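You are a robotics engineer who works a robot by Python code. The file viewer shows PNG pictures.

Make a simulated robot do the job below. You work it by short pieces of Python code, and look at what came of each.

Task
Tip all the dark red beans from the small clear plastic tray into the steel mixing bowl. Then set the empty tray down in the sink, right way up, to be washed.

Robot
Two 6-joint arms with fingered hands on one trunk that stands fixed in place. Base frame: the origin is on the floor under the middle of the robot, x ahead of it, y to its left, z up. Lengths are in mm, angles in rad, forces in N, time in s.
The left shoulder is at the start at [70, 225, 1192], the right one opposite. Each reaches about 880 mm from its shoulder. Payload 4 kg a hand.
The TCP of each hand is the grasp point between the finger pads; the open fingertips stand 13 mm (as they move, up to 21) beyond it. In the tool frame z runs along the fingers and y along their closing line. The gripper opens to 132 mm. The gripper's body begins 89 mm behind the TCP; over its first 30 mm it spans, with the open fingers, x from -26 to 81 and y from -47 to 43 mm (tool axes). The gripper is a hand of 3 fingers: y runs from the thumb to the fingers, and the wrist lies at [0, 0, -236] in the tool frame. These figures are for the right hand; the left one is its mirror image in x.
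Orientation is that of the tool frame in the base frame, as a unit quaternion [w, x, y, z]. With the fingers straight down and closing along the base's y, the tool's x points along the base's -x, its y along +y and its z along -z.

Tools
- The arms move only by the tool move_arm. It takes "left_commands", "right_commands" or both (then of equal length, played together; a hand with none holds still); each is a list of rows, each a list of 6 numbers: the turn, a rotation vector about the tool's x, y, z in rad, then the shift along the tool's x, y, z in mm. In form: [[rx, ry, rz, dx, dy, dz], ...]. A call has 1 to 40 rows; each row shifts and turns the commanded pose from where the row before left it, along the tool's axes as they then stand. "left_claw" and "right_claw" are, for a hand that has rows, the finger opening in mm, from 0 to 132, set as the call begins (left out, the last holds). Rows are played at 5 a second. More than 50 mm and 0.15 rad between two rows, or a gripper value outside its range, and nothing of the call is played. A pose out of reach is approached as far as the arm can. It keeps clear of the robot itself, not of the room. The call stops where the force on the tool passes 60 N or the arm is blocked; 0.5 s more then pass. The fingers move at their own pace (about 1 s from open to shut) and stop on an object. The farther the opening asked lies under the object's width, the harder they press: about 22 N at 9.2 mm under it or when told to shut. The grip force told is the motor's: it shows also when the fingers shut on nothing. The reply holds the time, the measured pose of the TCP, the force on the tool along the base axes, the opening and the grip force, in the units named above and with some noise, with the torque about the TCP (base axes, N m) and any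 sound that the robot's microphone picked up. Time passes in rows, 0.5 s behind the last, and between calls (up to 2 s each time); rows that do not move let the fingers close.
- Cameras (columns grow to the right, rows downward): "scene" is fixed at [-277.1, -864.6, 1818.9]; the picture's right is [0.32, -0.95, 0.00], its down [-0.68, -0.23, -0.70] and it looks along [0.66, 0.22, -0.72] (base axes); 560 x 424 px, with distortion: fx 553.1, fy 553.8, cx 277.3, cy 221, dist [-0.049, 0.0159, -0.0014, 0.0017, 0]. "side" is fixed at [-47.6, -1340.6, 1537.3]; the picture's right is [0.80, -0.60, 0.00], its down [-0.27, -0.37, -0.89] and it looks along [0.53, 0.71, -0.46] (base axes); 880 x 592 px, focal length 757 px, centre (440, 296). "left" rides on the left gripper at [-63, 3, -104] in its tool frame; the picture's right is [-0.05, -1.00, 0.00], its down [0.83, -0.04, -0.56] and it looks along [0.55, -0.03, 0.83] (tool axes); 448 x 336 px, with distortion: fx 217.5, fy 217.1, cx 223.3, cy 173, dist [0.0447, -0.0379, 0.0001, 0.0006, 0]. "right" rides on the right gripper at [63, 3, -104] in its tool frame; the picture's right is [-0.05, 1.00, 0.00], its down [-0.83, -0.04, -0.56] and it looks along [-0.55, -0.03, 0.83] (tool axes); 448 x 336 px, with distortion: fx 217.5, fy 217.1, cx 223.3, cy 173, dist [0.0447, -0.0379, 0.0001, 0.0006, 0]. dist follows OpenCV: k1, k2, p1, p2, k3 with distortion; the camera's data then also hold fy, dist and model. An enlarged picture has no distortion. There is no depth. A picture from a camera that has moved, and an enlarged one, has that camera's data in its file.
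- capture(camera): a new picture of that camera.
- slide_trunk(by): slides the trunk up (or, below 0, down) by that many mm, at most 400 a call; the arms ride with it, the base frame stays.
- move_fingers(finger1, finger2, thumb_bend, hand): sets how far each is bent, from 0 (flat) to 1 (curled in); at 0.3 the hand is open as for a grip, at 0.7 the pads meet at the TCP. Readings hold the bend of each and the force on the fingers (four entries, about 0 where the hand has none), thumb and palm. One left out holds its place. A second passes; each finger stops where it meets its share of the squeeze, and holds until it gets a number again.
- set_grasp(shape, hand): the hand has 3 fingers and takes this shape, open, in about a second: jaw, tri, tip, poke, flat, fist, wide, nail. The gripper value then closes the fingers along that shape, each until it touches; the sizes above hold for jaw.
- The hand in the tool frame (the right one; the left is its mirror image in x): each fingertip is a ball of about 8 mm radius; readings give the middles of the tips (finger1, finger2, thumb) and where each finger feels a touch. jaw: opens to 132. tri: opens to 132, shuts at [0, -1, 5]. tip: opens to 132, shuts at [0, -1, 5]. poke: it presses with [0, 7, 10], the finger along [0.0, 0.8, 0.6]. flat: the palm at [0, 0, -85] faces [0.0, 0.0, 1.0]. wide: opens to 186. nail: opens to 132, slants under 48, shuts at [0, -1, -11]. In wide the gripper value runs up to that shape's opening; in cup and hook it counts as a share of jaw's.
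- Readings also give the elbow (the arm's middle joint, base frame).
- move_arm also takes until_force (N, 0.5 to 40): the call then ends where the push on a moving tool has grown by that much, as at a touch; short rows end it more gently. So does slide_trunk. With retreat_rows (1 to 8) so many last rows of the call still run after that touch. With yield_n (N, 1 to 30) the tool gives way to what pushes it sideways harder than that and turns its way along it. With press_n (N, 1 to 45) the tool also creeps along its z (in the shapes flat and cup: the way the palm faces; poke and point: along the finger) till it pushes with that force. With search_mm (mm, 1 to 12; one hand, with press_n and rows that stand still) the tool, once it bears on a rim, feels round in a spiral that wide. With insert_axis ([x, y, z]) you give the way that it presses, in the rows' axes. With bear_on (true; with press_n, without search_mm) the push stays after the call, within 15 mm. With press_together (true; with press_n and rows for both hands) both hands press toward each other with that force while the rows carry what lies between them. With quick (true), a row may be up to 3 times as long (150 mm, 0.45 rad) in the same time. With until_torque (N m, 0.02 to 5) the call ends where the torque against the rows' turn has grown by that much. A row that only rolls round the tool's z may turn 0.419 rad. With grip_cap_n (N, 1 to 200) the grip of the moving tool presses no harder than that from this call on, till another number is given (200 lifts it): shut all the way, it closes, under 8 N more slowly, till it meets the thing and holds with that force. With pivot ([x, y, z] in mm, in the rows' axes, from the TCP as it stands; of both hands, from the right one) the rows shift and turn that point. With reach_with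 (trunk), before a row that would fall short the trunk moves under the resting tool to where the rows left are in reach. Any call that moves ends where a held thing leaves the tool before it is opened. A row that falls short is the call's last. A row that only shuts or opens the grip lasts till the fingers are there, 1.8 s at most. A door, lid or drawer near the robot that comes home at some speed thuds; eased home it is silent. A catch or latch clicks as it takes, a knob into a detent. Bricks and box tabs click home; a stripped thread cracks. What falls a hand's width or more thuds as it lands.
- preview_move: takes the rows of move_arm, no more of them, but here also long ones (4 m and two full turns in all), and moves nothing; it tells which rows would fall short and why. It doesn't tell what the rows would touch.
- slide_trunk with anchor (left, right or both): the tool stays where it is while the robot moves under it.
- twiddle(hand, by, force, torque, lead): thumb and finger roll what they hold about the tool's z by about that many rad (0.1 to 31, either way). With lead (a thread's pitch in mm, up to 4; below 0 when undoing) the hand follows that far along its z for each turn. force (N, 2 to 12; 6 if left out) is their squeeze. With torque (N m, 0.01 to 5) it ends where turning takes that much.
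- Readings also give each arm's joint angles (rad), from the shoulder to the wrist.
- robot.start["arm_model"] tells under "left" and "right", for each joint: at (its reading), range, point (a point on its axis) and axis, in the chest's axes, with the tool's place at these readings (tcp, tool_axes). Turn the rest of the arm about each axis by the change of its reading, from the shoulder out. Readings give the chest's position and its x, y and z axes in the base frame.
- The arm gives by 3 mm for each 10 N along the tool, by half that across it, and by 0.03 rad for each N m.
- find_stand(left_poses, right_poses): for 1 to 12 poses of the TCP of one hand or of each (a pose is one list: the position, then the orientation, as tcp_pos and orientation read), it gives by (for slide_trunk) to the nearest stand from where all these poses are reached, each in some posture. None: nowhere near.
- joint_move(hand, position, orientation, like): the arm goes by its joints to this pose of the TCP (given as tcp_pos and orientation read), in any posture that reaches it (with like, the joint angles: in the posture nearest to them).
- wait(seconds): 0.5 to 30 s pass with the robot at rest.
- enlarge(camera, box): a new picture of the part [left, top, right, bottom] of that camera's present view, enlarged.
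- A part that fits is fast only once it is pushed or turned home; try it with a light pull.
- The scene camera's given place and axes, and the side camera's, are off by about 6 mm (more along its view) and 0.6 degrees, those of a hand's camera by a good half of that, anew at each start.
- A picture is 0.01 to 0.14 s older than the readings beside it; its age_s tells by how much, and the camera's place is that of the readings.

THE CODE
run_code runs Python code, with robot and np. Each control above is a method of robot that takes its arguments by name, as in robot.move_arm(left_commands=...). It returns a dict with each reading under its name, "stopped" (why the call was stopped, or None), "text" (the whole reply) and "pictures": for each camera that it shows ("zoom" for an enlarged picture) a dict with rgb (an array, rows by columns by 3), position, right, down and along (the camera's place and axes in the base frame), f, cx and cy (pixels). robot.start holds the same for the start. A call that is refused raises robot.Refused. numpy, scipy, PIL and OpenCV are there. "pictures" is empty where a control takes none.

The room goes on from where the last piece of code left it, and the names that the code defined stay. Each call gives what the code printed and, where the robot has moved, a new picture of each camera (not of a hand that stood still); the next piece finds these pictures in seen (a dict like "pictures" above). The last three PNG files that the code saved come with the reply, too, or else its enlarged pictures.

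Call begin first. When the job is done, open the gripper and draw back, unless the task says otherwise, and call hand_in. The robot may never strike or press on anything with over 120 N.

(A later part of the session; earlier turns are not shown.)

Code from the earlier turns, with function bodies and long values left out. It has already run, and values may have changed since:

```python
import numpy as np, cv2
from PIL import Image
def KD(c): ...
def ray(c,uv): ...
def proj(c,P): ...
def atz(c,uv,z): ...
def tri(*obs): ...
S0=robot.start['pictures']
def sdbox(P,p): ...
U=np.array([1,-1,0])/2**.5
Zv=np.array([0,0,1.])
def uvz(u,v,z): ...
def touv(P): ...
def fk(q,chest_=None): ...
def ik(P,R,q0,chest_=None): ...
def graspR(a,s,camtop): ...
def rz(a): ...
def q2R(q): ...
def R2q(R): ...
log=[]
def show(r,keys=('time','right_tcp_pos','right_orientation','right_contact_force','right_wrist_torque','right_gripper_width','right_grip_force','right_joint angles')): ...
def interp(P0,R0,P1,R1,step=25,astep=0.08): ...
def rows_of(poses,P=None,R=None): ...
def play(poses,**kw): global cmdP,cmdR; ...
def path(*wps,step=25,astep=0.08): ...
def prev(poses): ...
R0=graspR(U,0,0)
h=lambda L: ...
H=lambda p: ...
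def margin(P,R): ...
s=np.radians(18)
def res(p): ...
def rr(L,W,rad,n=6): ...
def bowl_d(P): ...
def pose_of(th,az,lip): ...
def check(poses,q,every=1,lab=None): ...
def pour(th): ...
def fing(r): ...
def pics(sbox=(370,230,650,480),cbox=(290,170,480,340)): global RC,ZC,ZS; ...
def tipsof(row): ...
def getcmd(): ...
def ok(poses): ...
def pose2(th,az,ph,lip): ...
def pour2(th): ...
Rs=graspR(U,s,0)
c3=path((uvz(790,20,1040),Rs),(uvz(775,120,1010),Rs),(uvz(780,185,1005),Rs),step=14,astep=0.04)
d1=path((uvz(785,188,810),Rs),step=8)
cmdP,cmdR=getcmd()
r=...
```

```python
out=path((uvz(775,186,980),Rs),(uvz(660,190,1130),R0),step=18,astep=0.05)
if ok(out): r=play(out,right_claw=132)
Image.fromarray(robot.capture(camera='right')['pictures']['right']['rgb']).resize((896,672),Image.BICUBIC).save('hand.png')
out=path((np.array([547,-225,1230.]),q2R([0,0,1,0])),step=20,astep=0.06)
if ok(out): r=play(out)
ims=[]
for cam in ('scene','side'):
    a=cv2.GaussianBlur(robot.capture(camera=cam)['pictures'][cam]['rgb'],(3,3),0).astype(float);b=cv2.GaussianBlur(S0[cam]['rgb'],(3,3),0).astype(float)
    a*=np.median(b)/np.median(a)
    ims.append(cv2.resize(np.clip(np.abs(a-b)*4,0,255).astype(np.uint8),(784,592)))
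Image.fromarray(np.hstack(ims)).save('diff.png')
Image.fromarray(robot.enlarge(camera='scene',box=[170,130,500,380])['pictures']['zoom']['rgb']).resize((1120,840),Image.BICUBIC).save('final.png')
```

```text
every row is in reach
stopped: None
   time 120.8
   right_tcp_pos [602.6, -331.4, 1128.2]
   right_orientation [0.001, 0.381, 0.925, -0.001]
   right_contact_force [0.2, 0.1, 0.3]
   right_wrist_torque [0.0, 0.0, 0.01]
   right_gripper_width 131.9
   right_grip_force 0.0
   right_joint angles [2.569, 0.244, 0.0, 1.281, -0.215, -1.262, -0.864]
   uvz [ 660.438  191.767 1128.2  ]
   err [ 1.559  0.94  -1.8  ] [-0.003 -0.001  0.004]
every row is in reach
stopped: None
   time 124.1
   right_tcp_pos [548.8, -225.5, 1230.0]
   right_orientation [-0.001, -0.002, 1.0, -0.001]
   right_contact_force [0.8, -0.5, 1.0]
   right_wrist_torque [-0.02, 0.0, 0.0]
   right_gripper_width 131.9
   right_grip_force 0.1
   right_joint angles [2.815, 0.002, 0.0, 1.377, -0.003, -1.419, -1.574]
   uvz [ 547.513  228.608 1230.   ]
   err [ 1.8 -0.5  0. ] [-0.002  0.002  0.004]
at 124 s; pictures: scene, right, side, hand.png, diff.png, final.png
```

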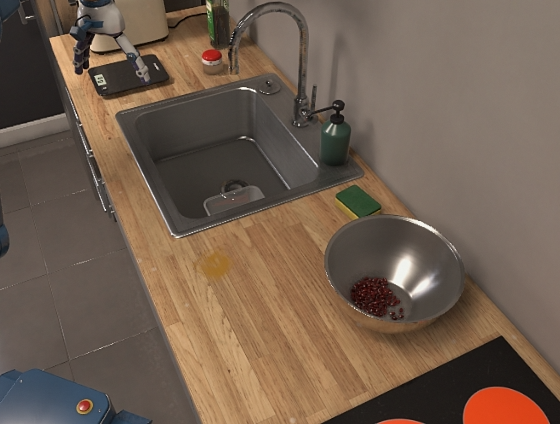

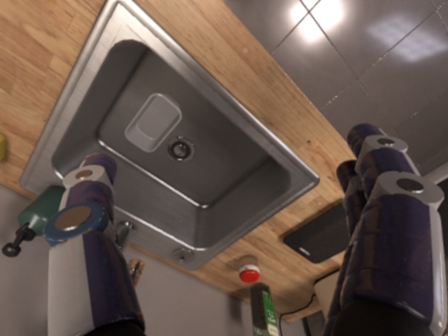

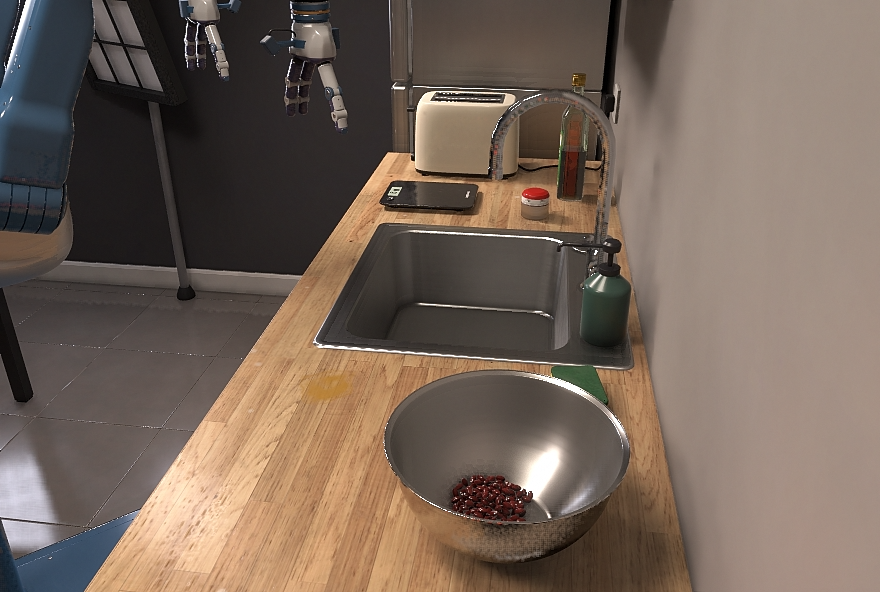

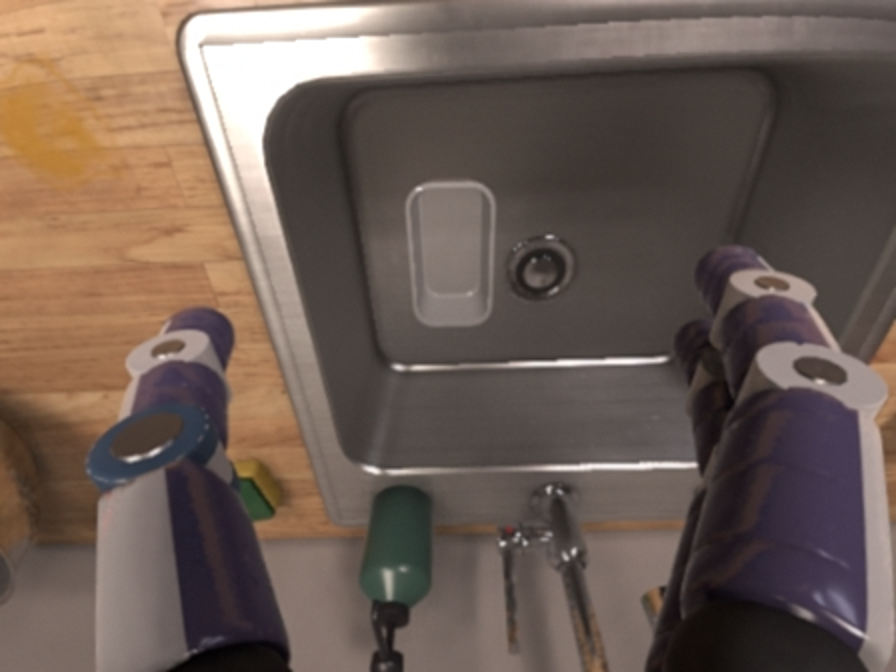

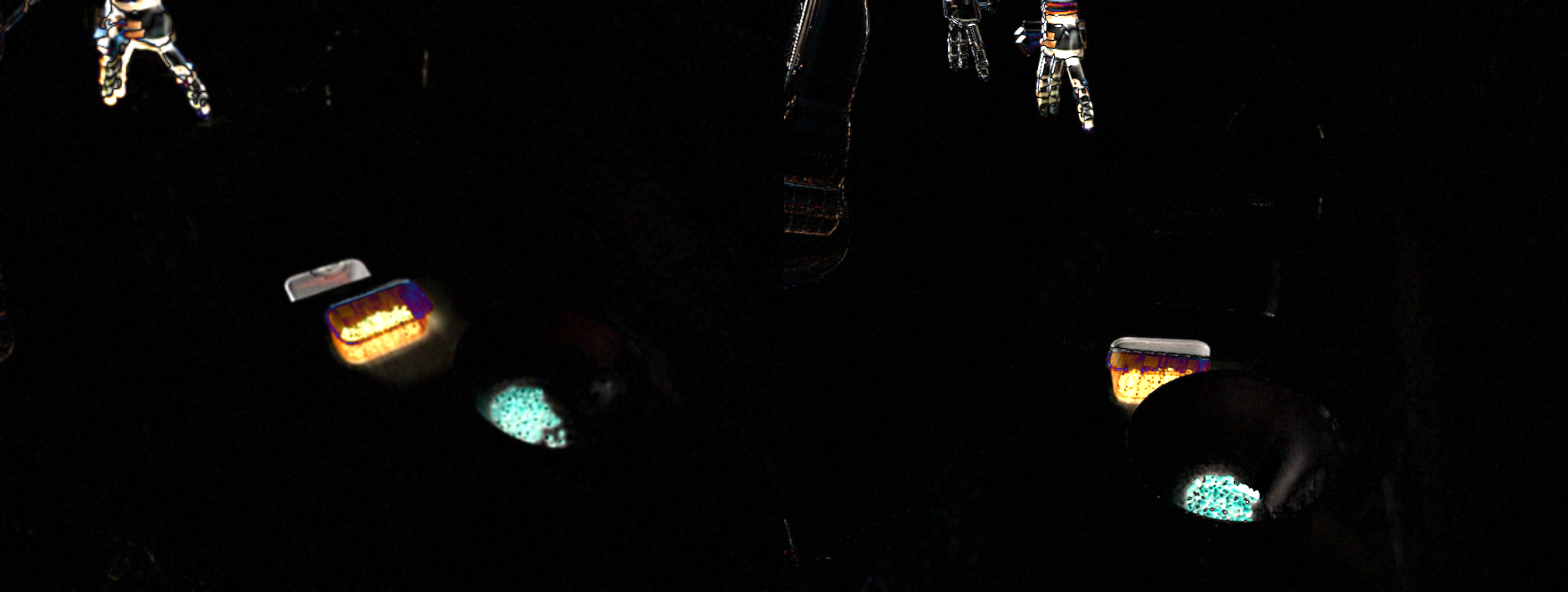

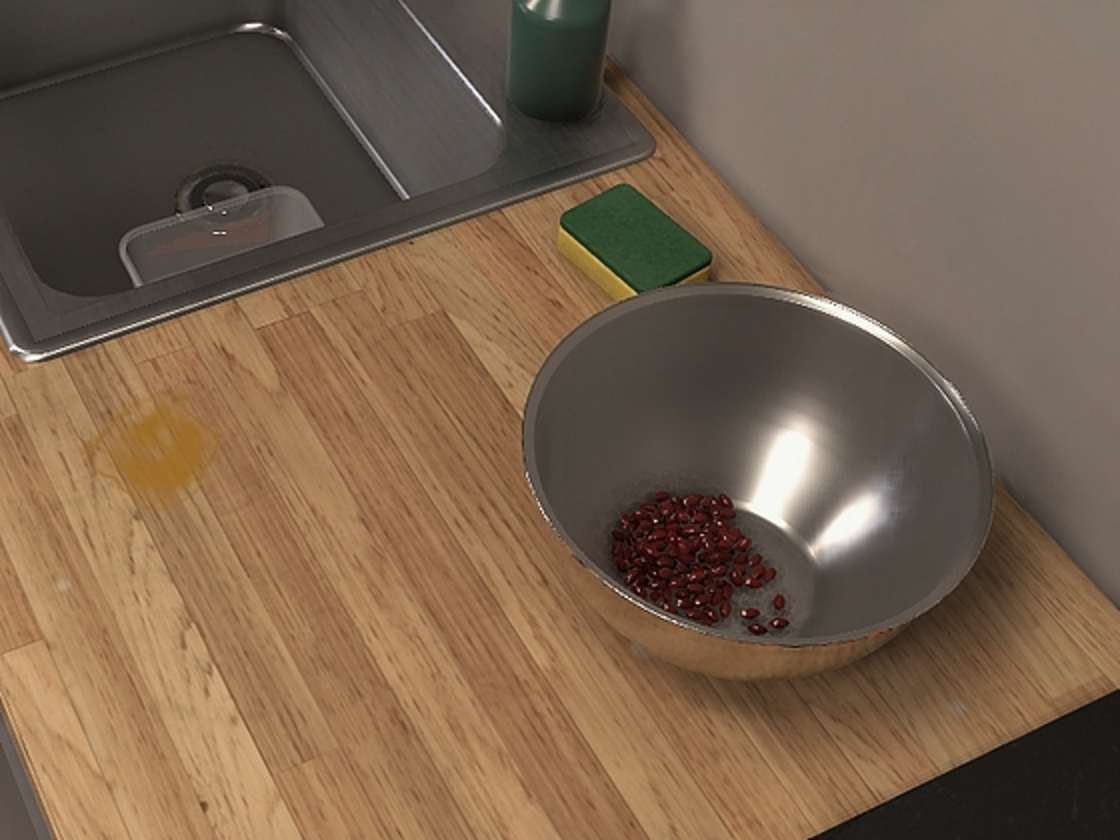

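Request:
hand_in()

```text
Handed in.
```

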